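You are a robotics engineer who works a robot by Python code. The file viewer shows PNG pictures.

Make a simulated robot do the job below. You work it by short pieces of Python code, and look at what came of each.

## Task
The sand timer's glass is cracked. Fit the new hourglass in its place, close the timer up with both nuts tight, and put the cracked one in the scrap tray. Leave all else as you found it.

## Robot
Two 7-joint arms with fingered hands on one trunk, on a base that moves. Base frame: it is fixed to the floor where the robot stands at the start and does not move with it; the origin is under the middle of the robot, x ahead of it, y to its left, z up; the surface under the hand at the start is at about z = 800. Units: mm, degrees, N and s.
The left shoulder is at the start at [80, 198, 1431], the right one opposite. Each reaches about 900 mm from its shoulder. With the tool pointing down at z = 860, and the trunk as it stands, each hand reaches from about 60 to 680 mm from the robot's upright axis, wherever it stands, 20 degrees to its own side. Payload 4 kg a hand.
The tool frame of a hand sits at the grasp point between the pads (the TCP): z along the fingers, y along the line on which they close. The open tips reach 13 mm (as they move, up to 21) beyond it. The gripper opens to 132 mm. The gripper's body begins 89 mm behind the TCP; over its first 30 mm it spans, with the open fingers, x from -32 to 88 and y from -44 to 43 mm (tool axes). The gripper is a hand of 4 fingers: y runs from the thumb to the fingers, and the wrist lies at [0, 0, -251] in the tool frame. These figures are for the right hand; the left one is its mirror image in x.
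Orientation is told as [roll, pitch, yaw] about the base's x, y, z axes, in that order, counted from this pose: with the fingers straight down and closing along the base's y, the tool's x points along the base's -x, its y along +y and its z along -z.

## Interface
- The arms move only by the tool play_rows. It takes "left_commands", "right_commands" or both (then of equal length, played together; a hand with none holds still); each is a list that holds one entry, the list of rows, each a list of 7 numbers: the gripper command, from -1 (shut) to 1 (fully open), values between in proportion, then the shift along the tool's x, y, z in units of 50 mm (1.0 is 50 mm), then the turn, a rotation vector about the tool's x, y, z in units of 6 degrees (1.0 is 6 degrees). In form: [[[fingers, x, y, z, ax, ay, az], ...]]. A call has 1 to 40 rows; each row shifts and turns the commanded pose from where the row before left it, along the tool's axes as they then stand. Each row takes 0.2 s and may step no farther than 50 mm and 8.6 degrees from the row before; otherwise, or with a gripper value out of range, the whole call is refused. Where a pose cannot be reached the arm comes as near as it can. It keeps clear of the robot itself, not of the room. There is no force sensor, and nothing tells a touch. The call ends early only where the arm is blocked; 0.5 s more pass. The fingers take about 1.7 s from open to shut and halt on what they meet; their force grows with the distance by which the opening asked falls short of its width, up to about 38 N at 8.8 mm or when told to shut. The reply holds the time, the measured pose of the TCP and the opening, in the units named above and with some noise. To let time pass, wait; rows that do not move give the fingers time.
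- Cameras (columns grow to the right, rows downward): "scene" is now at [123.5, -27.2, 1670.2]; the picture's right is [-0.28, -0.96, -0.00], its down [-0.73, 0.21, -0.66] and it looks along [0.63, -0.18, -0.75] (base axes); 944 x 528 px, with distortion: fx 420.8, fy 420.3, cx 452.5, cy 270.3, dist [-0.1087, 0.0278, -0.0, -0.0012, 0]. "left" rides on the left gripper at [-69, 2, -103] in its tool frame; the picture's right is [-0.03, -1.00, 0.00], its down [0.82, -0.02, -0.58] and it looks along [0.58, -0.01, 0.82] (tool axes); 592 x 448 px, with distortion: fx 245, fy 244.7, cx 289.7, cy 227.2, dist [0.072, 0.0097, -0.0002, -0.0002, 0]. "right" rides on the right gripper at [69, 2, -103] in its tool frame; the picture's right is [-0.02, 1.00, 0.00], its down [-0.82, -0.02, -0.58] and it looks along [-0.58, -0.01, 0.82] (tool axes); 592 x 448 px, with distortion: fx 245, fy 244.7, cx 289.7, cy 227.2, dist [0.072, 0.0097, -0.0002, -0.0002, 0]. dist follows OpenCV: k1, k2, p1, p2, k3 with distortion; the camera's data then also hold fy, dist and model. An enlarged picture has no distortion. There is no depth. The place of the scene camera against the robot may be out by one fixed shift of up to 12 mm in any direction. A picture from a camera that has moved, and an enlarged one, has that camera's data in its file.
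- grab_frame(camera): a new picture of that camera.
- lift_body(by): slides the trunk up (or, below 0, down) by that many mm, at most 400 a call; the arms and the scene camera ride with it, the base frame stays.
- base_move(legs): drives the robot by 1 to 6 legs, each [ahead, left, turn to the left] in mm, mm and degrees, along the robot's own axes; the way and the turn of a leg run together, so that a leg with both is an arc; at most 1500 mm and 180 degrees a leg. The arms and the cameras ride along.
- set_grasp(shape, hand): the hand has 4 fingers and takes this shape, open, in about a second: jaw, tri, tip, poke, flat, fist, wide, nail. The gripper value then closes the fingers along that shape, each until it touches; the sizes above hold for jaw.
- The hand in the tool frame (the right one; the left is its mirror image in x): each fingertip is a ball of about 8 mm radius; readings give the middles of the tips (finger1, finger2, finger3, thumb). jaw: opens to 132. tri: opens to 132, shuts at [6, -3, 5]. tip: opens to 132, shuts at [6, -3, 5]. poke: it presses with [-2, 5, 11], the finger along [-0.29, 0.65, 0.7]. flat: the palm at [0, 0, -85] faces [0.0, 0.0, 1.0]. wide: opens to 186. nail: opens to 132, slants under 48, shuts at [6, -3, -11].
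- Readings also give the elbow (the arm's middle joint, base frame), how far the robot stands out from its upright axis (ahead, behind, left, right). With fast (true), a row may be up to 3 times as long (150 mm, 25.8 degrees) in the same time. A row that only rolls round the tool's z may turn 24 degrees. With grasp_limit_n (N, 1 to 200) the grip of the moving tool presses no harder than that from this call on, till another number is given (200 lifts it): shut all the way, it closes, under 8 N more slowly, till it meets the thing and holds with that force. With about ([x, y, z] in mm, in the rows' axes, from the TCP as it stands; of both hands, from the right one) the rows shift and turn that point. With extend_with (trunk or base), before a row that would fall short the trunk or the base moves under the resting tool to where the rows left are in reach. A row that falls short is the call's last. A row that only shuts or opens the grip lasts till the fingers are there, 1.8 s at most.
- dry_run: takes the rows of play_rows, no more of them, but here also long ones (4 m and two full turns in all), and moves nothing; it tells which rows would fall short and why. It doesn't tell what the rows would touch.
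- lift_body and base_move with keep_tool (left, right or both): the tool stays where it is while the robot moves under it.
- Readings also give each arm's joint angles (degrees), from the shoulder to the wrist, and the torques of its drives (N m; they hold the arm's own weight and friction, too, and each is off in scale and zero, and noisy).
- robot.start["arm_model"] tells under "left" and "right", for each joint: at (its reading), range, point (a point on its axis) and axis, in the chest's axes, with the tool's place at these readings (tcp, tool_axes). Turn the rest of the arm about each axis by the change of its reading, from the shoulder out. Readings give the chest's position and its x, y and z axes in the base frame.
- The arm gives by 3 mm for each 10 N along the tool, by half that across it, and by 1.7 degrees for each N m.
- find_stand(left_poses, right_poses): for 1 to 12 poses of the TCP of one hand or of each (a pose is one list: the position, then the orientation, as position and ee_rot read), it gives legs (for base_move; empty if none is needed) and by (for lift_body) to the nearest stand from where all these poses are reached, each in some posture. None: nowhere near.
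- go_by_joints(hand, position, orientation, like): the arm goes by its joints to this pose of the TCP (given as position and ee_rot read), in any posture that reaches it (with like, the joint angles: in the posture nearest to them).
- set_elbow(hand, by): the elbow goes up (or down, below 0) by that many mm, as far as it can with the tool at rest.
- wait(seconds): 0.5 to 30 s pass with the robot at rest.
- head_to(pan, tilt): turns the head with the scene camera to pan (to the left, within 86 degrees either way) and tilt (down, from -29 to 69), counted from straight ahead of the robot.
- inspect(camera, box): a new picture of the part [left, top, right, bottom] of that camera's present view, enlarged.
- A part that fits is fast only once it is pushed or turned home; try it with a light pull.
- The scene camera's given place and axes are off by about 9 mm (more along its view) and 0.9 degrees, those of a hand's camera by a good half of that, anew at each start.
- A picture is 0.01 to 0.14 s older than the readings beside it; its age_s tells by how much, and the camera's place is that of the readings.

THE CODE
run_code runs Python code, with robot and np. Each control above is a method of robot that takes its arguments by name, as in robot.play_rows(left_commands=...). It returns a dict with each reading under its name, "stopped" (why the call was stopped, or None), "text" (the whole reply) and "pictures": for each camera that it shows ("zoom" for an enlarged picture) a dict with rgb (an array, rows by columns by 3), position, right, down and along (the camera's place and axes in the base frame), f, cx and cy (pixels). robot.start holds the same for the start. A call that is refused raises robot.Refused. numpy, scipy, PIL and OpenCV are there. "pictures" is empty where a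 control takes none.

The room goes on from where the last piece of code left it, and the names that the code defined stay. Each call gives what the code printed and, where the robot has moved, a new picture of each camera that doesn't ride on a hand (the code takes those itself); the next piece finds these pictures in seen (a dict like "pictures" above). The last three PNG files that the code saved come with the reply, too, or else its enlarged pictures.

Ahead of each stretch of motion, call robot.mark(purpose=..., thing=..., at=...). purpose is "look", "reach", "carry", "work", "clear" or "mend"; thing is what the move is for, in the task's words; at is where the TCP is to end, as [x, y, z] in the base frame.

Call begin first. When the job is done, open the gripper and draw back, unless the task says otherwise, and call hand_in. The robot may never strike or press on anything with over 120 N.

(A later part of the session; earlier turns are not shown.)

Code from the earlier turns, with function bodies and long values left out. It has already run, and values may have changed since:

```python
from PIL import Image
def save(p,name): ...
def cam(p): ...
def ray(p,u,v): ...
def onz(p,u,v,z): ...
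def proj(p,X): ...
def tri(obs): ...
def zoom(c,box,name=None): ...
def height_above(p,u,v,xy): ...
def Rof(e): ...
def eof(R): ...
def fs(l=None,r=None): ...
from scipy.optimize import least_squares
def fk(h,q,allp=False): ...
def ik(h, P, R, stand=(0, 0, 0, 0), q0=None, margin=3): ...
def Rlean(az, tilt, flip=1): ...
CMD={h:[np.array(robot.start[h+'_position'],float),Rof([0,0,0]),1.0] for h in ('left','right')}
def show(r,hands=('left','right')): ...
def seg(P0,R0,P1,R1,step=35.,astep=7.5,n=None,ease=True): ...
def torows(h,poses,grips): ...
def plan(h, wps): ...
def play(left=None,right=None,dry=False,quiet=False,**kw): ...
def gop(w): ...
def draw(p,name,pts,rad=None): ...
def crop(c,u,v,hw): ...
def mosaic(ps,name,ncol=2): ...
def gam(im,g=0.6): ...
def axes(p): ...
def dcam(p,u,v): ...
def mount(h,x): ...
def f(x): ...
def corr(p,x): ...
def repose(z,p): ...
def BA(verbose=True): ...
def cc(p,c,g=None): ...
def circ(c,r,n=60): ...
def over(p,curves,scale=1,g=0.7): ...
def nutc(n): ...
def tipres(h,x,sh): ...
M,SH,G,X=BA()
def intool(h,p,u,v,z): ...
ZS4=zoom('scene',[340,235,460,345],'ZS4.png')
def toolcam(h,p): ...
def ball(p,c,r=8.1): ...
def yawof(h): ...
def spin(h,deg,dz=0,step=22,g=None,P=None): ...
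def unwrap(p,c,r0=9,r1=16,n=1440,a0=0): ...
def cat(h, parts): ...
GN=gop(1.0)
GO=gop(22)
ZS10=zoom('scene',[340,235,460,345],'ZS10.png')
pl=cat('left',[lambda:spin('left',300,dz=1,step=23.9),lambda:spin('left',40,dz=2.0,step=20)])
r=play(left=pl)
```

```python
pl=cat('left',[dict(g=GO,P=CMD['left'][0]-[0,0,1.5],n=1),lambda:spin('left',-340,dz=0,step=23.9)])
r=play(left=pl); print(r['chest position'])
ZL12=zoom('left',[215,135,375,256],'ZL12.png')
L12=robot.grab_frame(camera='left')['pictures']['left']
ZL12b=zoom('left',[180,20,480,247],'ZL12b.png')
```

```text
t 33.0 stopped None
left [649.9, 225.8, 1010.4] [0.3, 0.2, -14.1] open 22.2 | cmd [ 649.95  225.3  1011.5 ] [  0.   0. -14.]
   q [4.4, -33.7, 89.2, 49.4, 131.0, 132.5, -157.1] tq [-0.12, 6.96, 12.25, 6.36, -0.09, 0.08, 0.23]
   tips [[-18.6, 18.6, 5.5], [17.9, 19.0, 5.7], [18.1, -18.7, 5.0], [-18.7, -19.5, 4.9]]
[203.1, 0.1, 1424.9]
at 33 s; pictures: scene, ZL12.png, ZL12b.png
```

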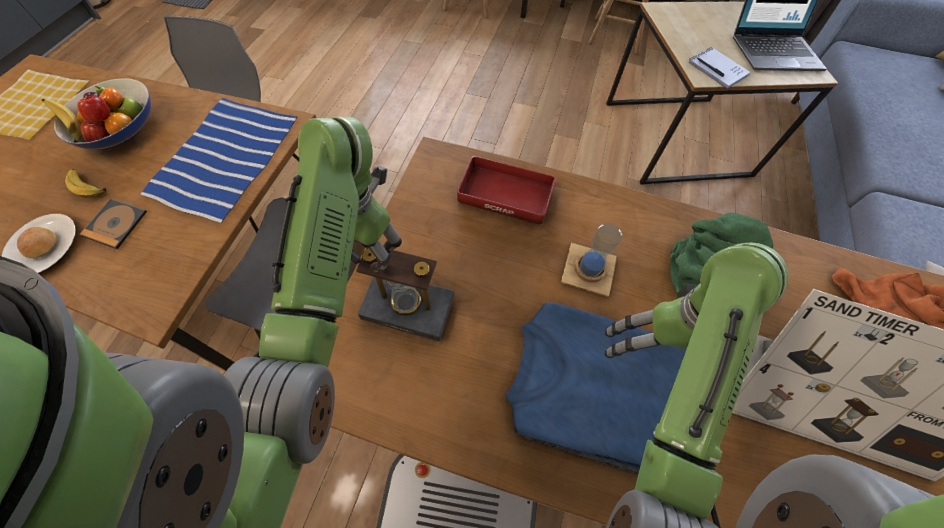

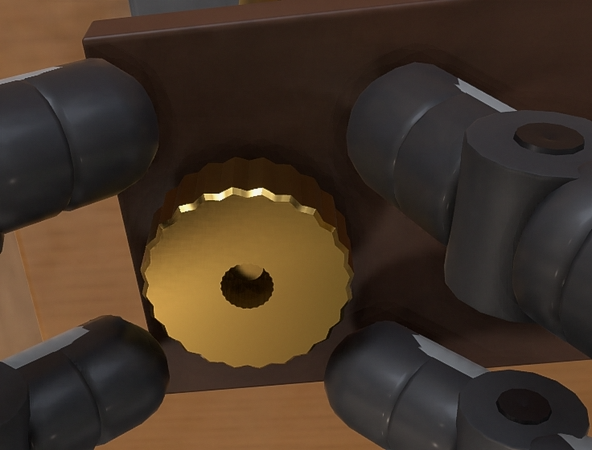

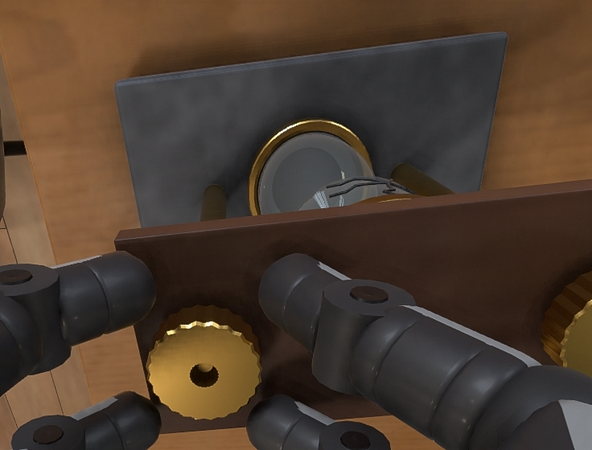

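```python
def tq(r,h='left'): return r[h+'_joint torques'][1:4]
def stroke(deg,dz,pull=0,limit=12,h='left'):
    parts=[dict(g=-1,n=1),lambda:spin(h,deg,dz=dz,step=23.9)]
    if pull: parts.append(lambda:plan(h,[dict(P=CMD[h][0]+[0,0,pull],n=1)]))
    return play(**{h:cat(h,parts)},grasp_limit_n=limit)
r=stroke(340,1.1,pull=1.5)
ZL13=zoom('left',[215,135,375,256],'ZL13.png')
ZS13=zoom('scene',[340,235,460,345],'ZS13.png')
```

```text
t 37.3 stopped None
left [649.1, 227.0, 1008.5] [0.0, 0.4, -33.7] open 0.0 | cmd [ 649.95  225.3  1014.1 ] [  0.   0. -34.]
   q [4.5, -16.5, 52.9, 80.0, 110.3, 158.8, 162.3] tq [-0.13, 10.82, 13.81, 8.06, 0.03, -0.24, 0.15]
   tips [[-18.0, 5.4, 4.7], [18.3, 5.5, 4.7], [17.5, -5.4, 4.9], [-19.2, -4.6, 5.5]]
at 37 s; pictures: scene, ZL13.png, ZS13.png
```

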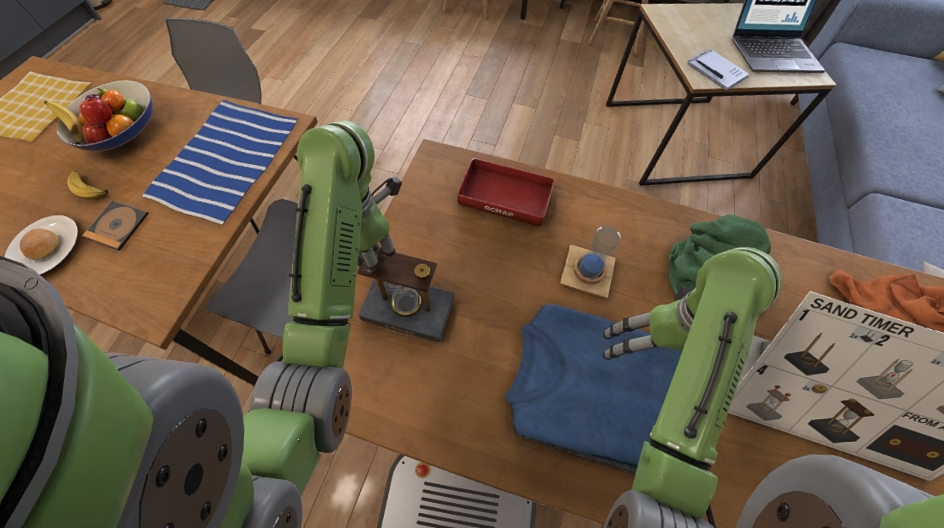

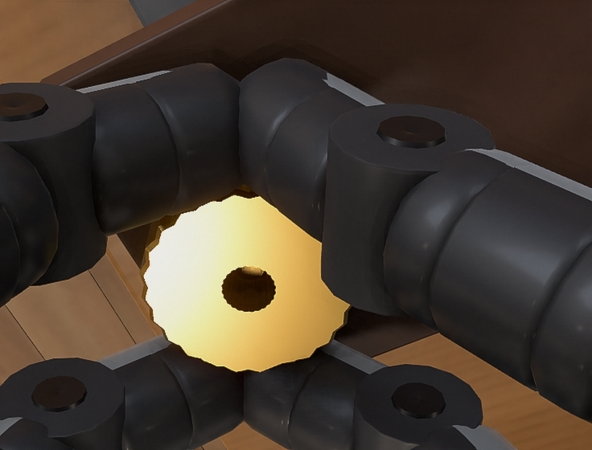

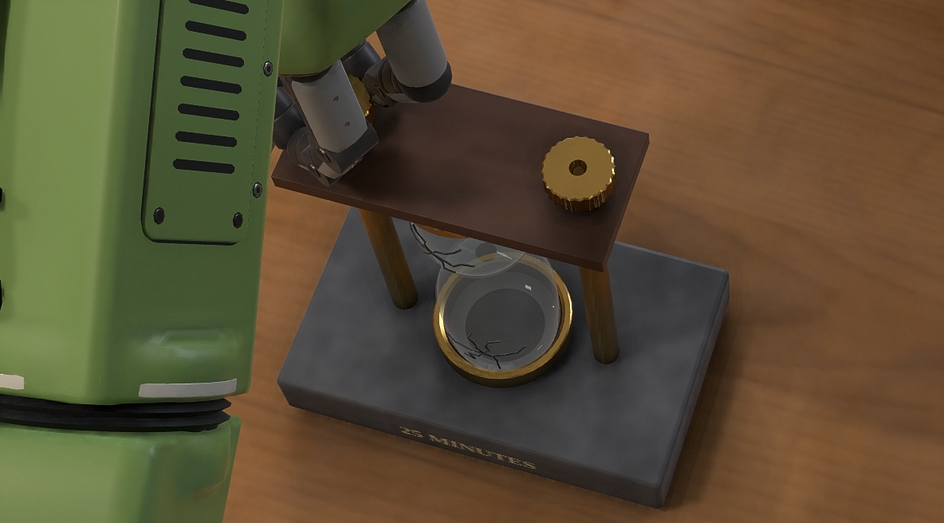

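```python
def windback(deg,dz,h='left'):
    return play(**{h:cat(h,[dict(g=GO,P=CMD[h][0]+[0,0,dz],n=1),lambda:spin(h,deg,dz=0,step=23.9)])})
r=windback(-340,-1.8)
a=zoom('left',[215,135,375,256])
r=stroke(340,2.0)
b=zoom('left',[215,135,375,256]); mosaic([a,b],'a.png')
ZS14=zoom('scene',[340,235,460,345],'ZS14.png')
```

```text
t 40.9 stopped None
left [651.1, 226.8, 1012.8] [0.2, 0.1, -14.1] open 21.7 | cmd [ 649.95  225.3  1012.3 ] [  0.   0. -14.]
   q [4.3, -33.8, 90.0, 48.4, 131.5, 131.9, -156.6] tq [-0.09, 7.1, 12.38, 6.65, 0.12, -0.07, 0.19]
   tips [[-18.3, 19.1, 5.2], [18.0, 19.1, 6.5], [17.2, -18.8, 5.0], [-18.0, -18.8, 4.8]]
t 42.4 stopped stopped in row 3 (right hand): the arm was blocked (arm near the robot's body); the commanded pose is now the measured one
left [649.3, 224.9, 1008.8] [0.2, 0.3, -12.9] open 0.7 | cmd [ 649.95  225.3  1014.3 ] [  0.   0. -34.]
   q [4.3, -33.7, 89.2, 48.7, 131.6, 131.7, -155.4] tq [-0.32, 8.92, 14.09, 7.57, 0.51, 0.04, 0.12]
   tips [[-17.0, 6.0, 5.4], [17.7, 5.0, 4.1], [18.2, -5.9, 3.6], [-19.2, -5.5, 4.0]]
time_s: 42.4
left_position: [649.3, 224.9, 1008.8]
left_ee_rot: [0.2, 0.3, -12.9]
left_opening: 0.7
left_shape: tri
left_fingertips: [[-17.0, 6.0, 5.4], [17.7, 5.0, 4.1], [18.2, -5.9, 3.6], [-19.2, -5.5, 4.0]]
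left_joint angles: [4.3, -33.7, 89.2, 48.7, 131.6, 131.7, -155.4]
left_joint torques: [-0.32, 8.92, 14.09, 7.57, 0.51, 0.04, 0.12]
left_elbow: [347.4, 202.3, 1222.5]
right_position: [566.0, -276.7, 979.0]
right_ee_rot: [0.1, 0.1, 0.0]
right_opening: 131.7
right_shape: jaw
right_fingertips: [[17.9, 73.9, 5.0], [-18.0, 73.8, 4.6], [-17.7, -73.7, 4.9], [17.9, -74.0, 5.3]]
right_joint angles: [15.4, -40.8, 67.0, 83.2, 54.7, -141.0, -50.7]
right_joint torques: [-0.33, 4.09, 10.9, 6.31, 0.03, -0.19, 0.0]
right_elbow: [275.2, -197.1, 1165.0]
left joints allow a turn about the tool's z of: [20.0, -350.0]
trunk travel left (down, up): [-835.0, 5.0]
robot x, y, heading: [202.1, 0.0, -0.1]
stands out: [545.0, 275.0, 286.0, 359.0]
chest position: [201.6, 2.5, 1425.6]
chest axes: [[1.0, -0.0012, -0.0007], [0.0012, 1.0, -0.0004], [0.0007, 0.0004, 1.0]]
head pan, tilt: [10.0, 62.1]
stopped in row 3 (right hand): the arm was blocked (arm near the robot's body); the commanded pose is now the measured one
at 42 s; pictures: scene, a.png, ZS14.png
```

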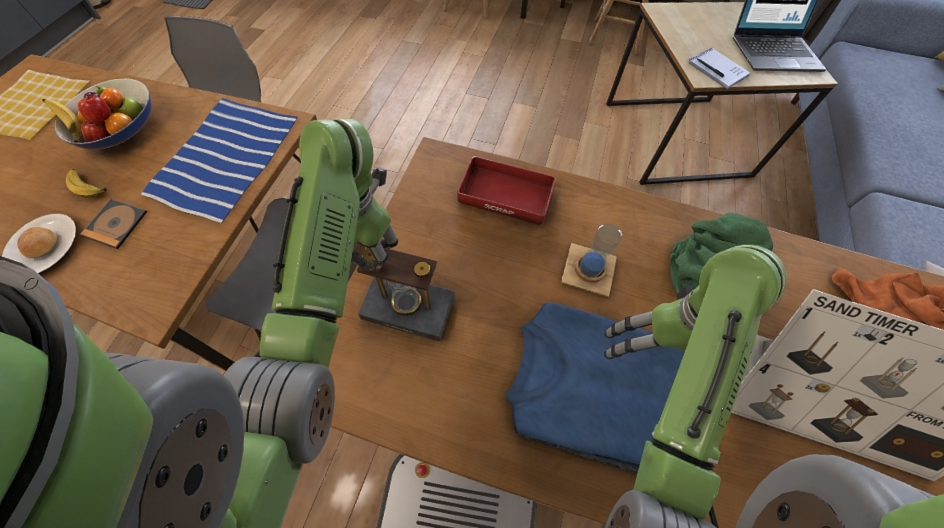

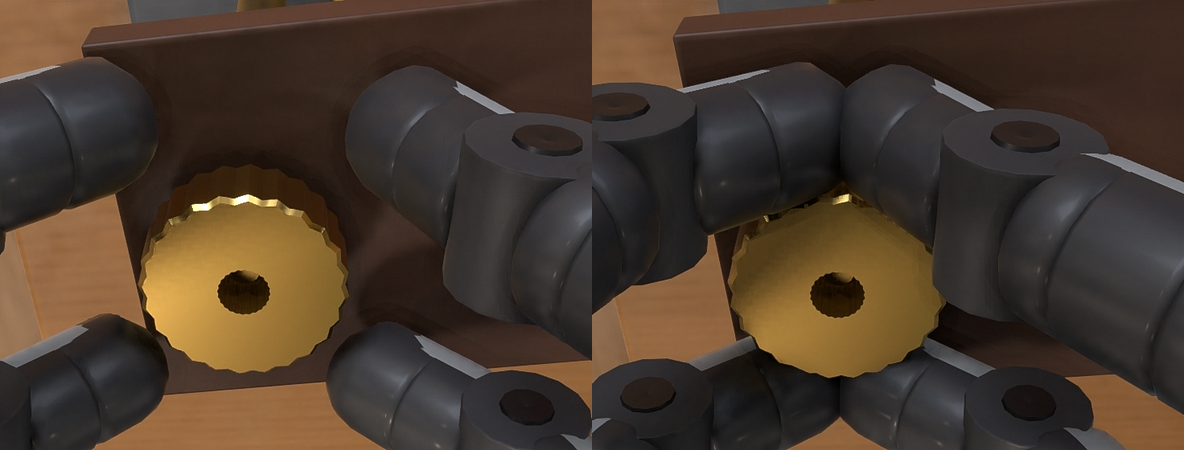

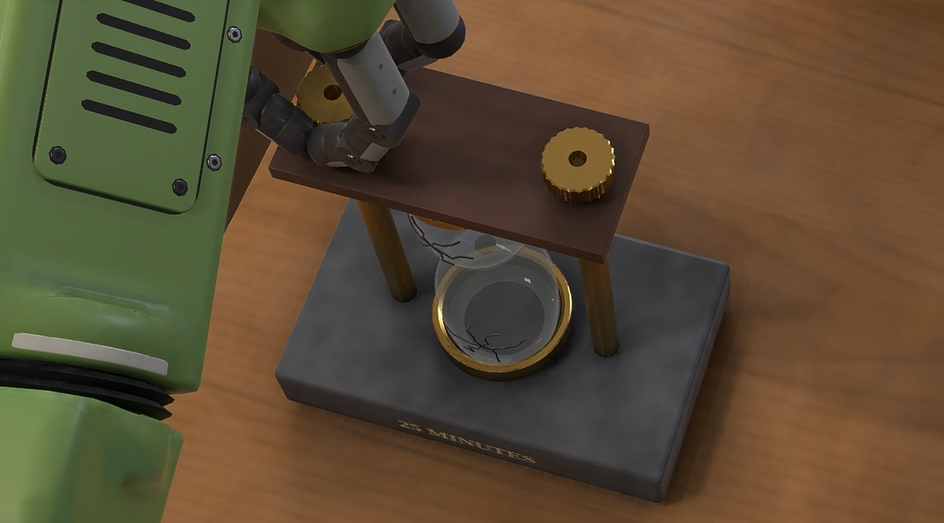

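```python
r=robot.dry_run(left_commands=[[[-1,0,0,0,0,0,0]]],right_commands=[[[1,0,0,0,0,0,0]]]); print(r['text'])
print(r.keys())
```

```text
every row is in reach
left fingertips at the last pose, as now bent (base frame): [[669.0, 227.0, 1007.0], [634.0, 235.0, 1008.0], [631.0, 224.0, 1008.0], [667.0, 215.0, 1008.0]]
right fingertips at the last pose, as now bent (base frame): [[547.0, -203.0, 975.0], [583.0, -203.0, 975.0], [583.0, -351.0, 975.0], [547.0, -351.0, 975.0]]
dict_keys(['stopped', 'text', 'every row is in reach', 'left fingertips at the last pose, as now bent (base frame)', 'right fingertips at the last pose, as now bent (base frame)', 'pictures'])
at 42 s; pictures: scene
```

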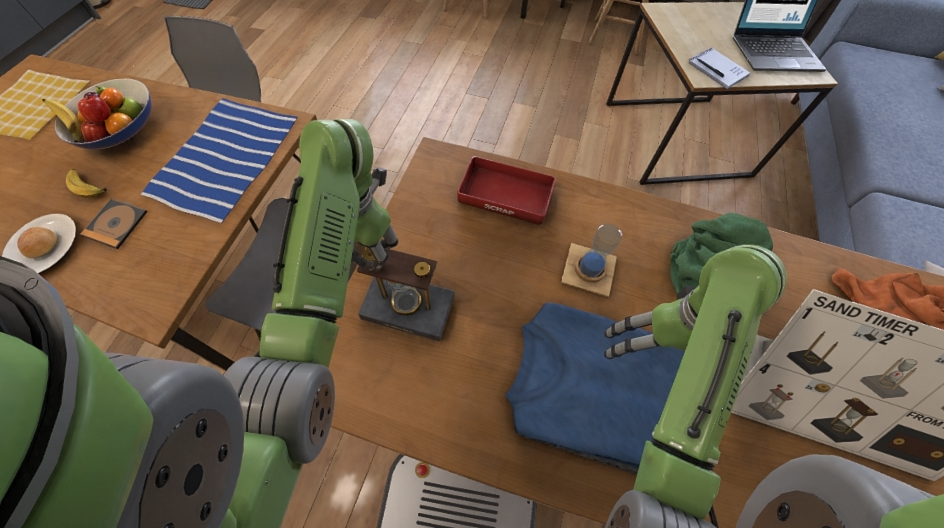

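```python
CMD['left']=[np.array([649.95,225.3,1012.3]),Rof([0,0,-13.1]),-1]
CMD['right']=[np.array([565,-277,980.]),Rof([0,0,0]),1.0]
w=[dict(P=[615,-90,1010],R=Rlean(80,30),g=gop(80),astep=7.0)]
r=play(right=w,dry=True)
if 'every row is in reach' in r['text']:
    robot.mark(purpose='reach',thing='cracked hourglass',at=[615,-90,1010])
    r=play(right=w); show(r,['left'])
    R3=robot.grab_frame(camera='right')['pictures']['right']; save(R3,'R3.png')
```

```text
13 rows: every row is in reach
right fingertips at the last pose, as now bent (base frame): [[540.0, -90.0, 997.0], [546.0, -59.0, 1015.0], [692.0, -85.0, 1015.0], [686.0, -116.0, 997.0]]
t 45.5 stopped None
right [617.0, -90.1, 1010.2] [-0.1, -29.8, 80.2] open 79.0 | cmd [ 615.  -90. 1010.] [  0. -30.  80.]
   q [2.7, -30.1, 55.6, 88.1, 82.0, -135.9, -110.9] tq [0.3, 4.86, 10.2, 6.95, 0.45, 0.46, -0.11]
   tips [[18.2, 47.9, 5.2], [-18.1, 48.6, 5.4], [-18.2, -48.0, 4.6], [18.2, -48.4, 4.4]]
t 45.5 stopped None
left [649.3, 224.8, 1008.9] [0.1, 0.3, -12.9] open 0.1 | cmd [ 649.95  225.3  1012.3 ] [  0.    0.  -13.1]
   q [4.3, -33.9, 90.3, 48.5, 130.9, 132.7, -156.0] tq [-0.07, 8.78, 14.06, 7.67, 0.66, -0.31, 0.12]
   tips [[-17.0, 6.0, 5.4], [17.7, 5.0, 4.1], [18.2, -5.9, 3.6], [-18.8, -4.8, 4.9]]
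at 46 s; pictures: scene, R3.png
```

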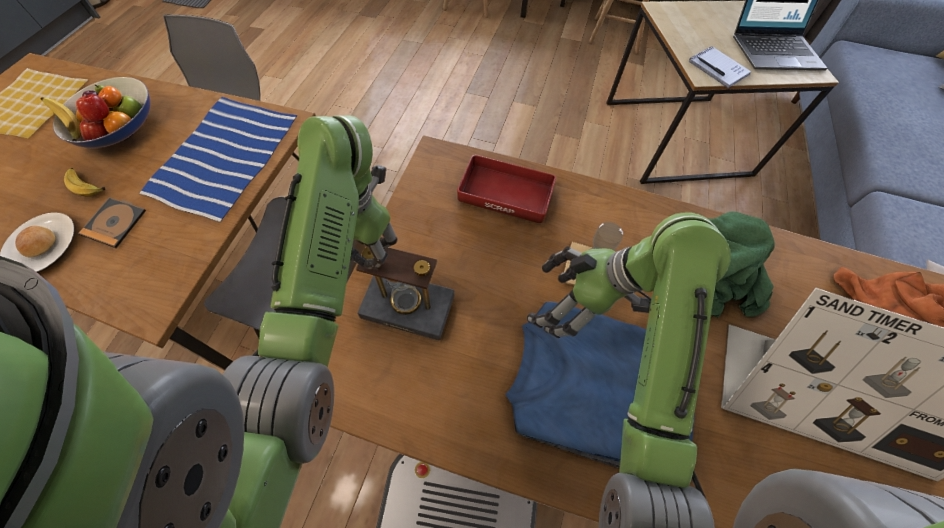

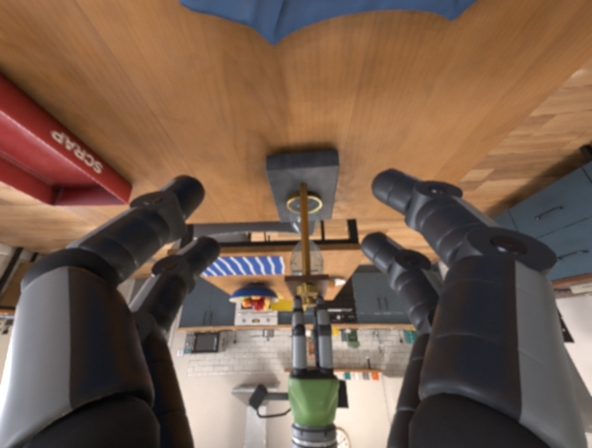

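```python
robot.mark(purpose='work',thing='first nut',at=[650,225.3,1013.5])
def side(name=None,box=[268,255,348,315]):
    p=zoom('right',box); im=gam(p['rgb'][::-1,::-1],0.7)
    return p,im
p0,i0=side()
r=play(left=spin('left',339,dz=1.2,step=23.9))
b=zoom('left',[215,135,375,256]); p1,i1=side(); mosaic([i0,i1,b],'a.png')
```

```text
t 49.0 stopped None
left [650.1, 226.9, 1010.6] [0.0, 0.4, -33.6] open 0.1 | cmd [ 649.95  225.3  1013.5 ] [  0.    0.  -34.1]
   q [4.4, -20.6, 62.4, 74.0, 112.2, 156.7, 164.5] tq [-0.78, 9.63, 13.12, 7.5, 0.71, 0.46, 0.16]
   tips [[-18.6, 4.9, 4.4], [18.0, 6.6, 5.7], [18.1, -4.5, 4.6], [-18.1, -6.1, 3.8]]
at 49 s; pictures: scene, a.png
```

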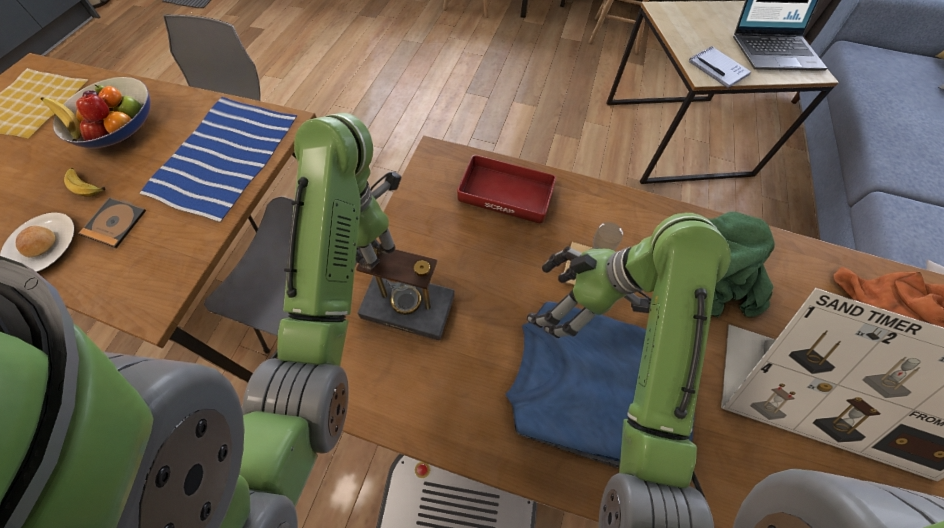

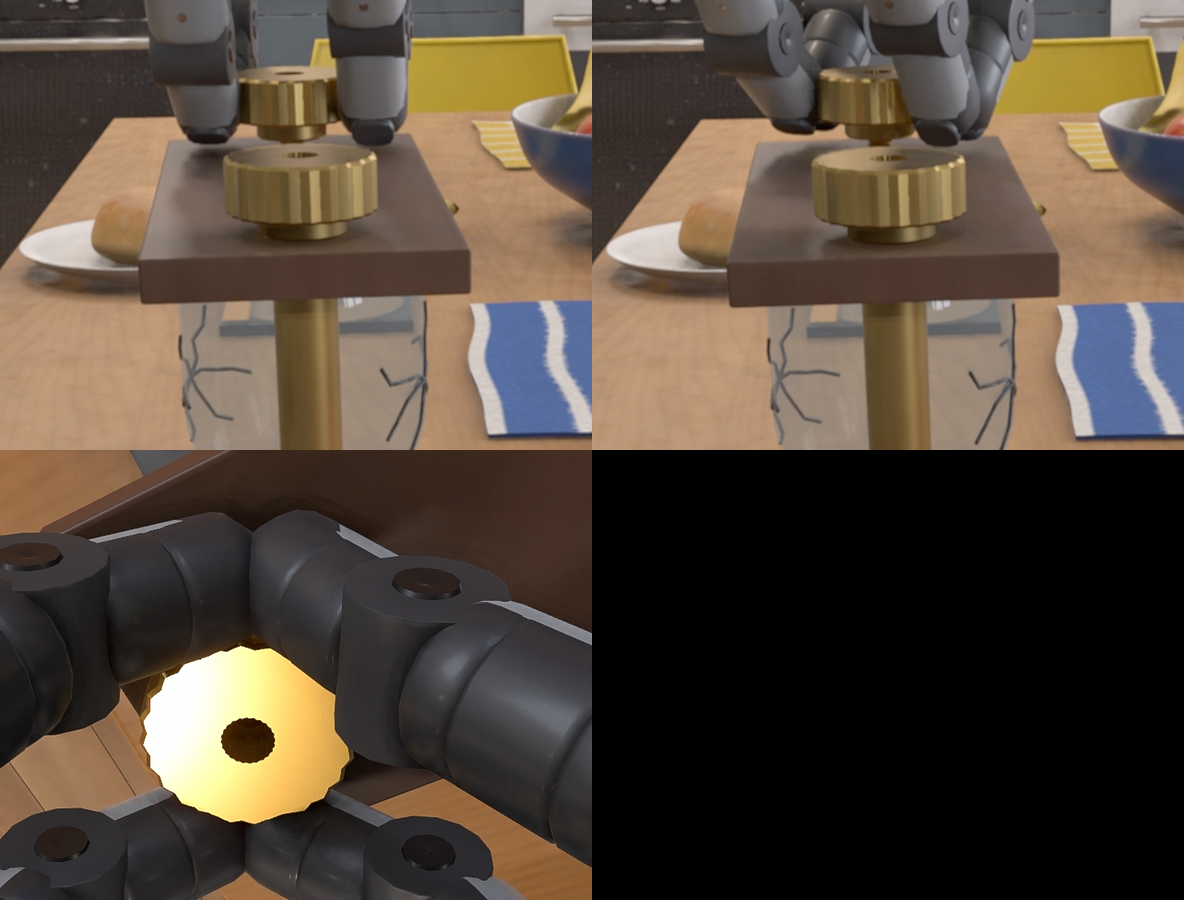

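```python
r=windback(-340,-0.5)
a=zoom('left',[215,135,375,256]); p0,i0=side()
r=stroke(340,1.5)
b=zoom('left',[215,135,375,256]); p1,i1=side(); mosaic([i0,i1,a,b],'a.png')
```

```text
t 53.9 stopped None
left [650.9, 225.2, 1012.8] [0.3, 0.1, -13.7] open 22.7 | cmd [ 649.95  225.3  1013.  ] [  0.    0.  -14.1]
   q [4.2, -33.2, 88.7, 51.1, 129.0, 135.4, -158.7] tq [-0.07, 6.19, 12.43, 6.13, -0.06, 0.12, 0.1]
   tips [[-17.7, 20.2, 5.6], [18.6, 20.1, 4.6], [17.7, -20.1, 4.9], [-17.9, -19.0, 5.3]]
t 58.3 stopped None
left [649.5, 226.0, 1014.0] [0.0, 0.2, -33.5] open 0.1 | cmd [ 649.95  225.3  1014.5 ] [  0.    0.  -34.1]
   q [4.3, -18.9, 58.4, 76.7, 110.8, 158.2, 163.3] tq [0.11, 9.17, 12.33, 6.82, 0.34, -0.3, 0.11]
   tips [[-17.9, 6.6, 5.1], [18.8, 6.9, 3.1], [17.9, -4.2, 2.4], [-19.4, -3.3, 5.6]]
at 58 s; pictures: scene, a.png
```

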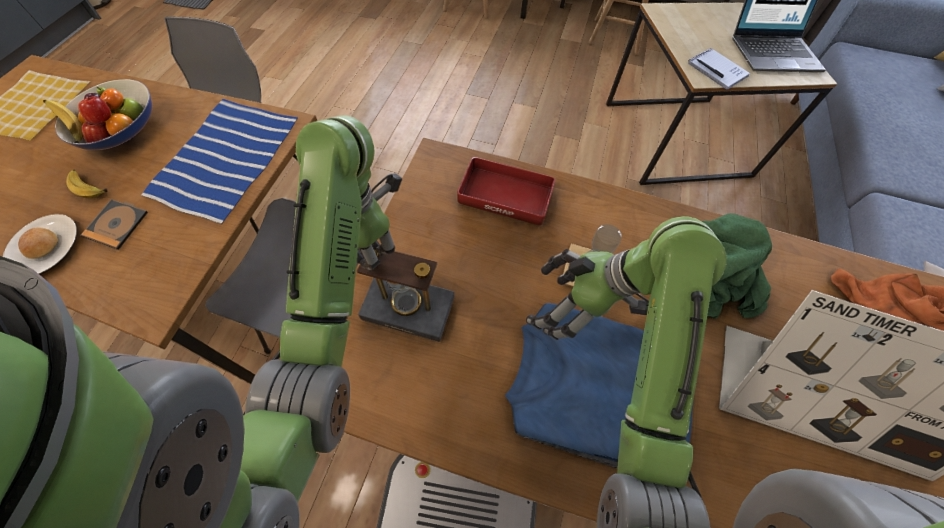

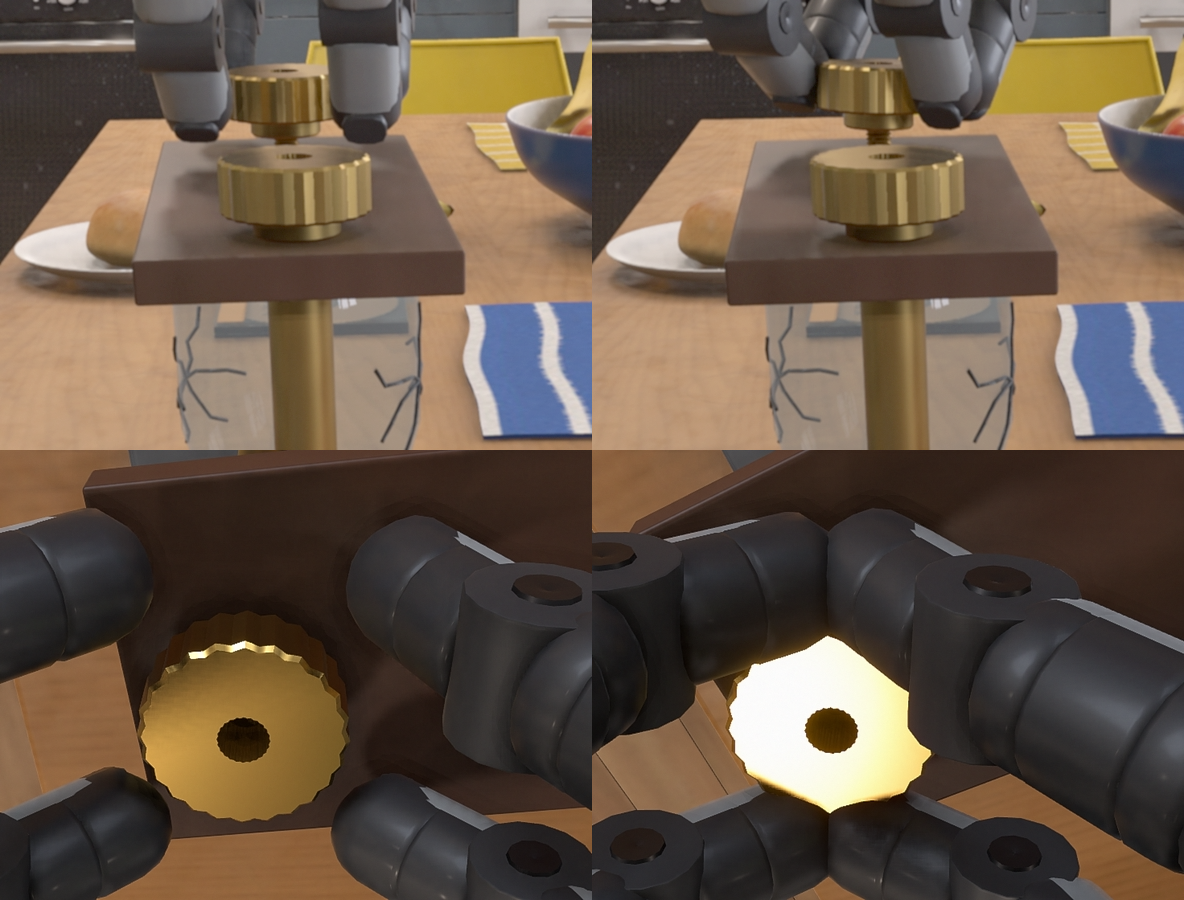

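```python
N1FREE=[CMD['left'][0].copy(),CMD['left'][1].copy()]
r=play(left=[dict(P=CMD['left'][0]+[0,0,3],n=1)])
b=zoom('left',[215,135,375,256]); p2,i2=side(); mosaic([i1,i2,b],'a.png')
```

```text
t 58.8 stopped None
left [650.9, 225.0, 1016.3] [0.0, 0.4, -33.4] open 0.1 | cmd [ 649.95  225.3  1017.5 ] [  0.    0.  -34.1]
   q [4.2, -19.1, 59.2, 76.3, 110.2, 158.7, 162.9] tq [-0.42, 8.89, 13.24, 7.33, 0.45, 0.21, 0.11]
   tips [[-17.9, 6.6, 5.1], [18.8, 6.9, 3.1], [17.9, -4.2, 2.4], [-19.4, -3.3, 5.6]]
at 59 s; pictures: scene, a.png
```

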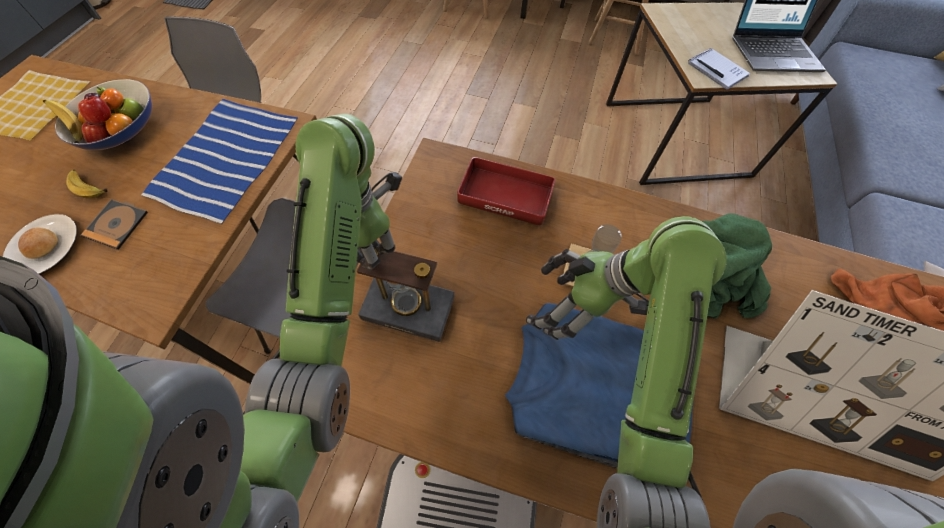

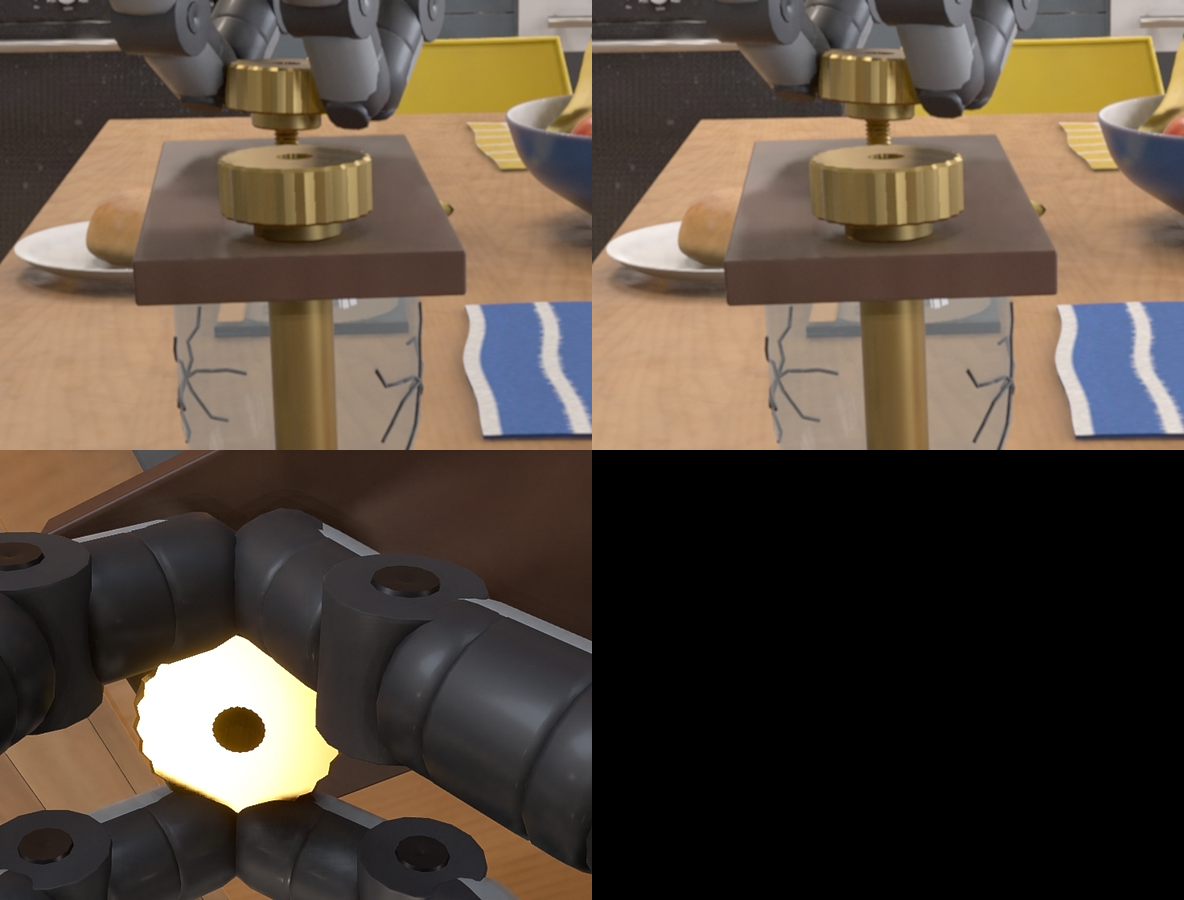

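```python
from scipy.interpolate import PchipInterpolator
def flow(h,pts,g=None,step=35.,astep=16.,yaw0=None):
    # pts: (x,y,z,yaw[,tilt]) with unwrapped yaw, from the commanded pose on; smooth path, eased at both ends
    P0,R0,g0=CMD[h]; e=eof(R0); pts=[list(p)+[0]*(5-len(p)) for p in pts]
    y0=e[2] if yaw0 is None else yaw0
    assert abs((y0-e[2]+180)%360-180)<0.2,(y0,e)
    K=np.array([list(P0)+[y0,-e[1]]]+pts,float); d=np.diff(K,axis=0)
    c=np.maximum(np.linalg.norm(d[:,:3],axis=1)/step,np.hypot(d[:,3],d[:,4])/astep); c=np.maximum(c,0.7); T=np.r_[0,np.cumsum(c)]
    S=PchipInterpolator(T,K,axis=0); n=int(np.ceil(T[-1]))+1
    w=np.ones(n); 
    if n>3: w[0]=w[-1]=0.5
    t=np.cumsum(w)/w.sum()*T[-1]; Q=S(t)
    return [(q[:3],Rlean(q[3],q[4])) for q in Q],[g0 if g is None else g]*n
robot.mark(purpose='carry',thing='first nut',at=[500,250,817])
r=play(left=[dict(P=CMD['left'][0]+[0,0,16],n=2)],quiet=True)
pl=flow('left',[(600,235,1040,290),(520,248,990,215),(500,250,880,170),(500,250,828,165)],yaw0=325.9)
r=robot.dry_run(left_commands=[torows('left',*pl)]); print(r['text'])
if 'every row is in reach' in r['text']:
    r=play(left=pl,fast=True); print(r['chest position'])
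    L15=robot.grab_frame(camera='left')['pictures']['left']; save(L15,'L15.png')
    R15=robot.grab_frame(camera='right')['pictures']['right']; save(R15,'R15.png')
```

```text
left hand would fall short: row 4, 5, 6, 7, 8, 9, 10, 11, 12, 13 (row 4: the arm would meet the robot's body; short by 15.0 mm and 12.0 degrees; another posture of the arm reaches the last pose; with extend_with the robot looks for a place from which the rows are in reach)
left fingertips at the last pose, as now bent (base frame): [[481.0, 248.0, 823.0], [515.0, 239.0, 824.0], [518.0, 250.0, 824.0], [483.0, 259.0, 823.0]]
at 60 s; pictures: scene
```

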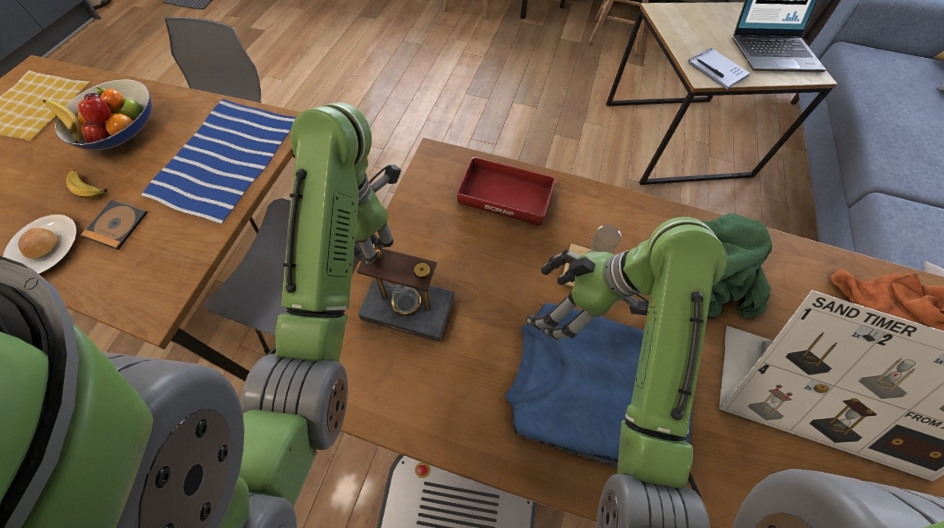

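```python
def dry(h,pl):
    r=robot.dry_run(**{h+'_commands':[torows(h,*pl)]}); print(len(pl[0]),r['text'].split('\n')[0][:260]); return 'every row is in reach' in r['text']
for pts in ([(590,200,1035,290),(530,165,990,235),(515,160,880,175),(515,160,828,165)],
            [(590,190,1035,290),(530,130,990,235),(510,120,880,175),(510,120,828,165)],
            [(590,225,1030,290),(548,225,980,235),(530,225,880,175),(525,225,828,165)],
            [(720,225,1035,290),(775,220,980,235),(780,220,880,175),(780,220,828,165)]):
    pl=flow('left',pts,yaw0=325.9); dry('left',pl)
```

```text
12 every row is in reach
12 every row is in reach
12 every row is in reach
12 every row is in reach
at 60 s; pictures: scene
```

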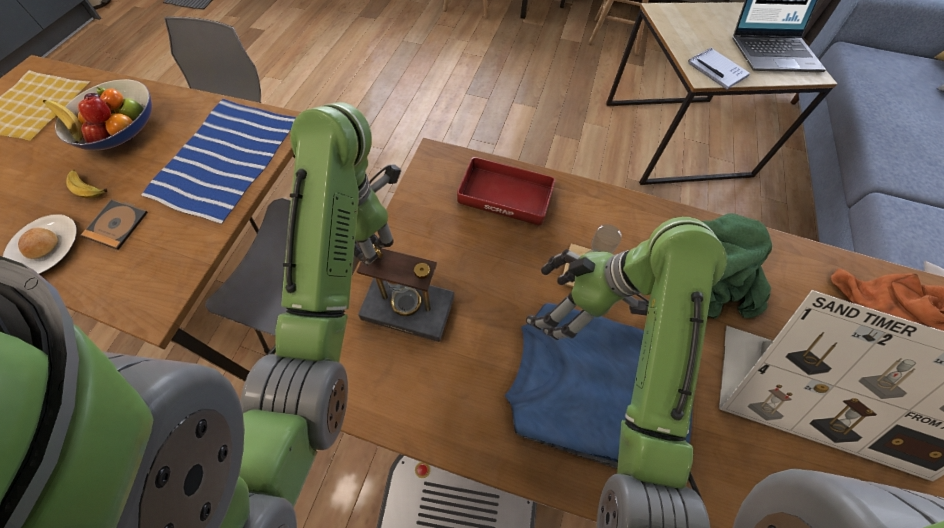

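```python
robot.mark(purpose='carry',thing='first nut',at=[515,200,817])
pl=flow('left',[(590,212,1035,290),(535,202,985,232),(515,200,880,175),(515,200,826,165)],yaw0=325.9)
if dry('left',pl):
    r=play(left=pl,fast=True); print(r['chest position'])
    L15=robot.grab_frame(camera='left')['pictures']['left']; save(L15,'L15.png')
    R15=robot.grab_frame(camera='right')['pictures']['right']; save(R15,'R15.png')
```

```text
12 every row is in reach
t 62.7 stopped None
left [513.7, 200.9, 824.3] [-0.3, -0.2, 164.9] open 0.1 | cmd [515. 200. 826.] [  0.   0. 165.]
   q [0.7, -47.4, 54.5, 78.1, 147.5, 102.9, 42.2] tq [-0.19, 1.08, 8.0, 6.46, 0.12, -0.08, 0.21]
   tips [[-17.9, 6.6, 5.1], [18.0, 7.5, 4.0], [18.1, -4.7, 4.3], [-17.9, -2.9, 4.1]]
[201.9, 0.0, 1415.7]
at 63 s; pictures: scene, L15.png, R15.png
```

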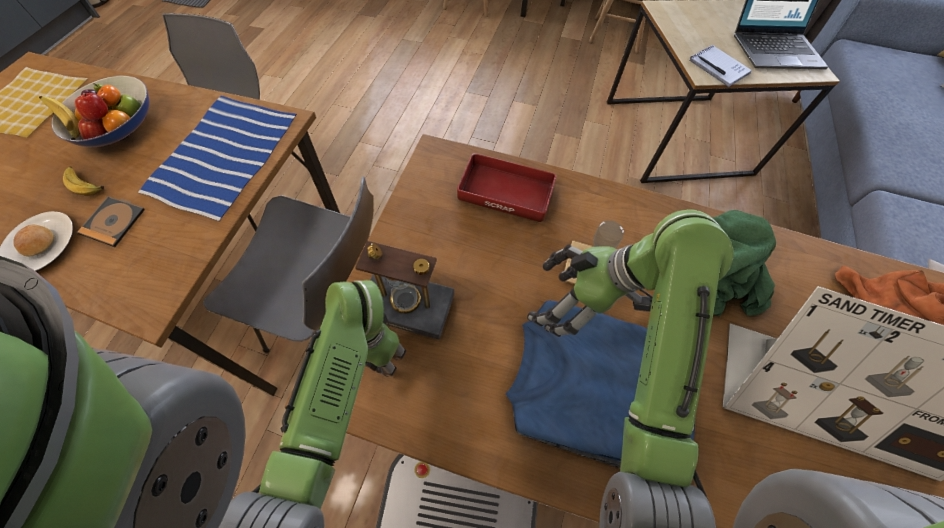

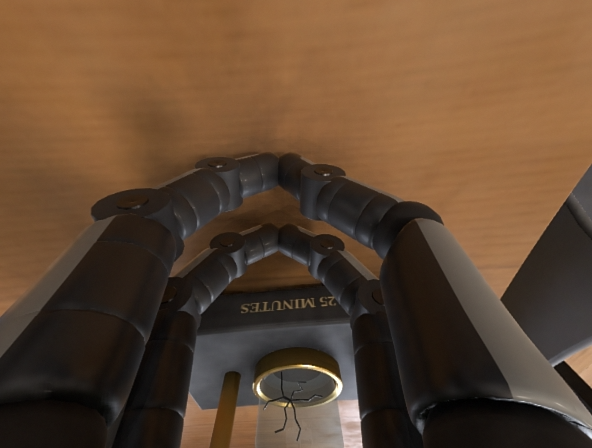

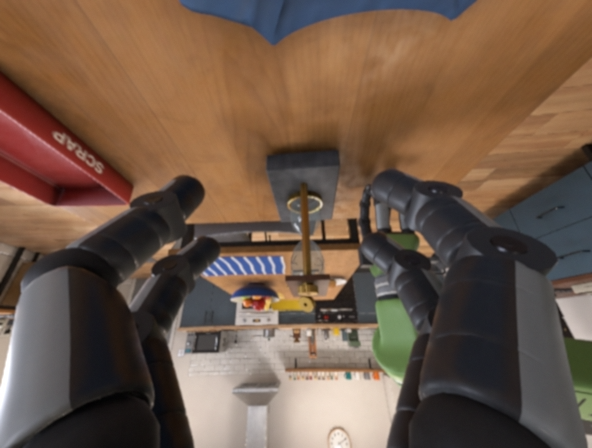

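```python
ZS16=zoom('scene',[345,230,445,290],'ZS16.png'); p2,i2=side(); Image.fromarray(i2).save('a.png')
```

```text
at 63 s; pictures: ZS16.png, a.png
```

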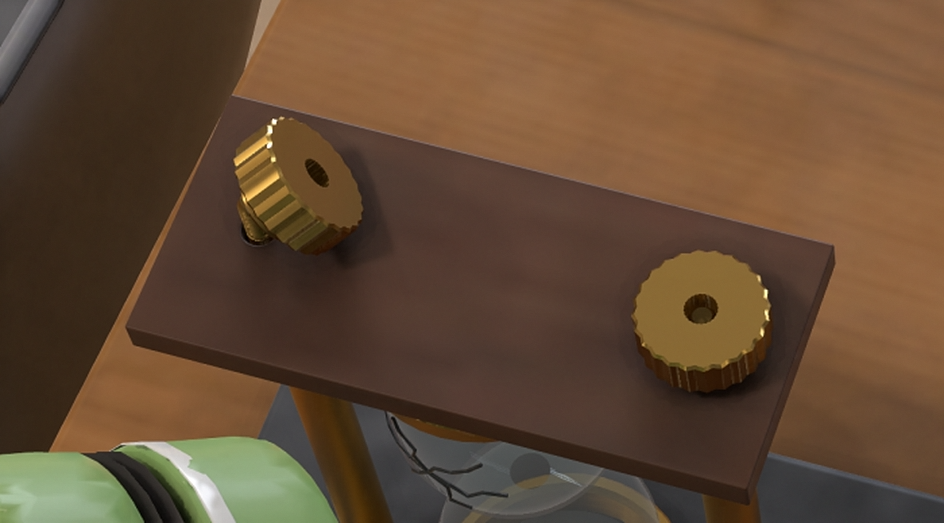

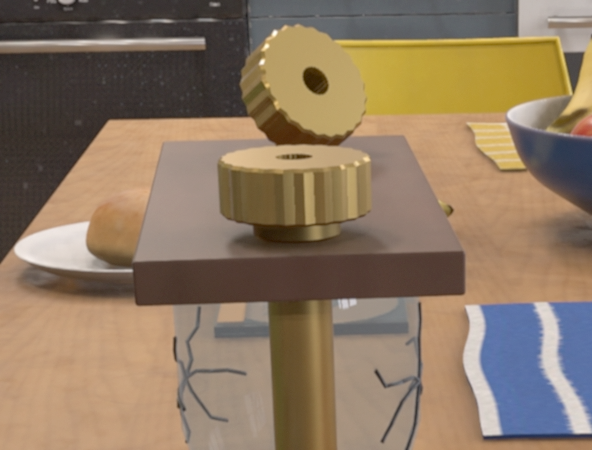

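```python
def flipuv(p,u,v): H,W=p['rgb'].shape[:2]; return W-1-u,H-1-v
# timer model in its own frame (origin between the posts, z as in the base frame)
def timer_pts(T):
    x,y,a,dz=T; c,s=np.cos(np.radians(a)),np.sin(np.radians(a))
    def w(p): return np.array([x+c*p[0]-s*p[1],y+s*p[0]+c*p[1],p[2]+dz])
    return w
cen=(X['n1']+X['n2'])/2; ang=np.degrees(np.arctan2(*(X['n1']-X['n2'])[[1,0]]))-90
def toT(P): 
    c,s=np.cos(np.radians(ang)),np.sin(np.radians(ang)); d=P-[cen[0],cen[1],0]; return np.array([c*d[0]+s*d[1],-s*d[0]+c*d[1],d[2]])
TM={k:toT(X[k]) for k in ['n1','n2','pFL','pFR','pNR','pNL','bFR','bNR','bNL']}; print(cen,ang,TM)
def shifted(p,d):
    q=dict(p); q['position']=np.array(p['position'])+d; return q
S=cc(ZS16,'scene'); Rr=cc(p2,'right')
oS={'n2':(700,308),'pFL':(233,96),'pNL':(126,328),'pFR':(835,245),'pNR':(750,490)}
oR={k:flipuv(p2,*uv) for k,uv in {'n2':(294,156),'pNR':(135,263),'pFR':(464,252),'pNL':(163,142),'pFL':(403,135)}.items()}
def fitT(views,T0,prior=(3,3,2,.3)):
    def f(x):
        w=timer_pts(x[:4]); out=list((x[:4]-T0)/np.array(prior))
        for i,(p,o) in enumerate(views):
            d=x[4+3*i:7+3*i]; out+=list(d/1.2)
            for k,uv in o.items(): out+=list((proj(shifted(p,d),w(TM[k]))-uv)/1.5)
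        return out
    s=least_squares(f,np.r_[T0,np.zeros(3*len(views))]); print('T',s.x[:4],'shifts',s.x[4:],'rms',np.sqrt(np.mean(s.fun**2)))
    return s.x[:4],[shifted(p,s.x[4+3*i:7+3*i]) for i,(p,o) in enumerate(views)]
T0=np.array([cen[0],cen[1],ang,0]); T1,(S,Rr)=fitT([(S,oS),(Rr,oR)],T0)
w=timer_pts(T1); print('stud1',w(TM['n1']),'n2',w(TM['n2']),'plate hole',onz(S,256,232,990.2))
h,e=tri([(S,317,172),(Rr,*flipuv(p2,315,80))]); print(h,e)
rimS=[(283,118),(305,124),(328,141),(348,167),(360,195),(362,215),(350,229),(330,226),(305,208),(285,182),(272,153),(272,128)]
rimR=[flipuv(p2,*uv) for uv in [(295,25),(322,31),(345,48),(361,70),(367,95),(360,120),(340,137),(312,136),(285,122),(266,98),(258,68),(268,40)]]
def nrm(a,t): a,t=np.radians([a,t]); return np.array([np.sin(t)*np.cos(a),np.sin(t)*np.sin(a),np.cos(t)])
def f(x):
    n=nrm(x[3],x[4]); out=list((x[:3]-h)*2)
    for p,pts in ((S,rimS),(Rr,rimR)):
        for uv in pts:
            o,d=ray(p,*uv); Q=o+d*np.dot(x[:3]-o,n)/np.dot(d,n); out.append(np.linalg.norm(Q-x[:3])-x[5])
    return out
s=least_squares(f,np.r_[h,300,45,13]); print(s.x,np.std(s.fun)); nn=nrm(*s.x[3:5]); NC=s.x[:3]-5*nn; print('knurl centre',NC,'rel stud',NC-w(TM['n1']))
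```

```text
[ 644.21  177.61 1004.69] -7.626810608687819 {'n1': array([  -0.  ,   47.91, 1004.63]), 'n2': array([  -0.  ,  -47.91, 1004.74]), 'pFL': array([ 28.38,  65.59, 990.19]), 'pFR': array([ 28.51, -65.86, 990.2 ]), 'pNR': array([-28.51, -66.53, 990.09]), 'pNL': array([-28.65,  65.47, 990.19]), 'bFR': array([ 53.78, -88.79, 829.74]), 'bNR': array([-54.25, -90.53, 829.74]), 'bNL': array([-53.76,  88.45, 829.76])}
T [642.91 178.48  -6.27   0.06] shifts [ 0.06  0.94 -0.07  0.15 -1.08 -0.92] rms 0.6662281533526084
stud1 [ 648.14  226.11 1004.69] n2 [ 637.68  130.86 1004.81] plate hole [647.44 226.91 990.2 ]
[ 653.75  212.82 1007.08] [0.22, 0.22]
[ 653.48  212.74 1006.77  298.04   58.72   13.34] 0.4087142831389302
knurl centre [ 651.47  216.51 1004.18] rel stud [ 3.32 -9.6  -0.52]
at 63 s; pictures: none, as the robot has not moved
```

```python
OFF=np.array([1.5,-0.3,2.4])
Rp=Rlean(298,0); Pp=NC+OFF-Rp@np.array([18,0,5.]); print(Pp)
robot.mark(purpose='mend',thing='first nut',at=[float(x) for x in Pp])
pl=flow('left',[(515,200,880,175),(535,203,985,232),(592,208,1044,278),(Pp[0],Pp[1],1046,298)],yaw0=165,g=gop(42))
if dry('left',pl):
    r=play(left=pl,fast=True,grasp_limit_n=8); print(r['chest position'])
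    ZL17=zoom('left',[190,110,390,261],'ZL17.png')
    p3,i3=side(); Image.fromarray(i3).save('a.png')
```

```text
[ 661.42  200.32 1011.58]
11 every row is in reach
t 65.9 stopped None
left [661.6, 200.8, 1042.8] [0.3, 0.4, -61.9] open 42.0 | cmd [ 661.42  200.32 1046.  ] [  0.   0. -62.]
   q [0.5, -23.5, 76.5, 63.1, 112.0, 156.7, 140.0] tq [0.13, 7.29, 12.36, 6.44, 0.01, 0.02, 0.12]
   tips [[-18.4, 28.8, 4.6], [18.6, 28.6, 5.7], [17.7, -29.5, 5.2], [-18.0, -29.1, 4.9]]
[202.5, 0.2, 1421.6]
at 66 s; pictures: scene, ZL17.png, a.png
```

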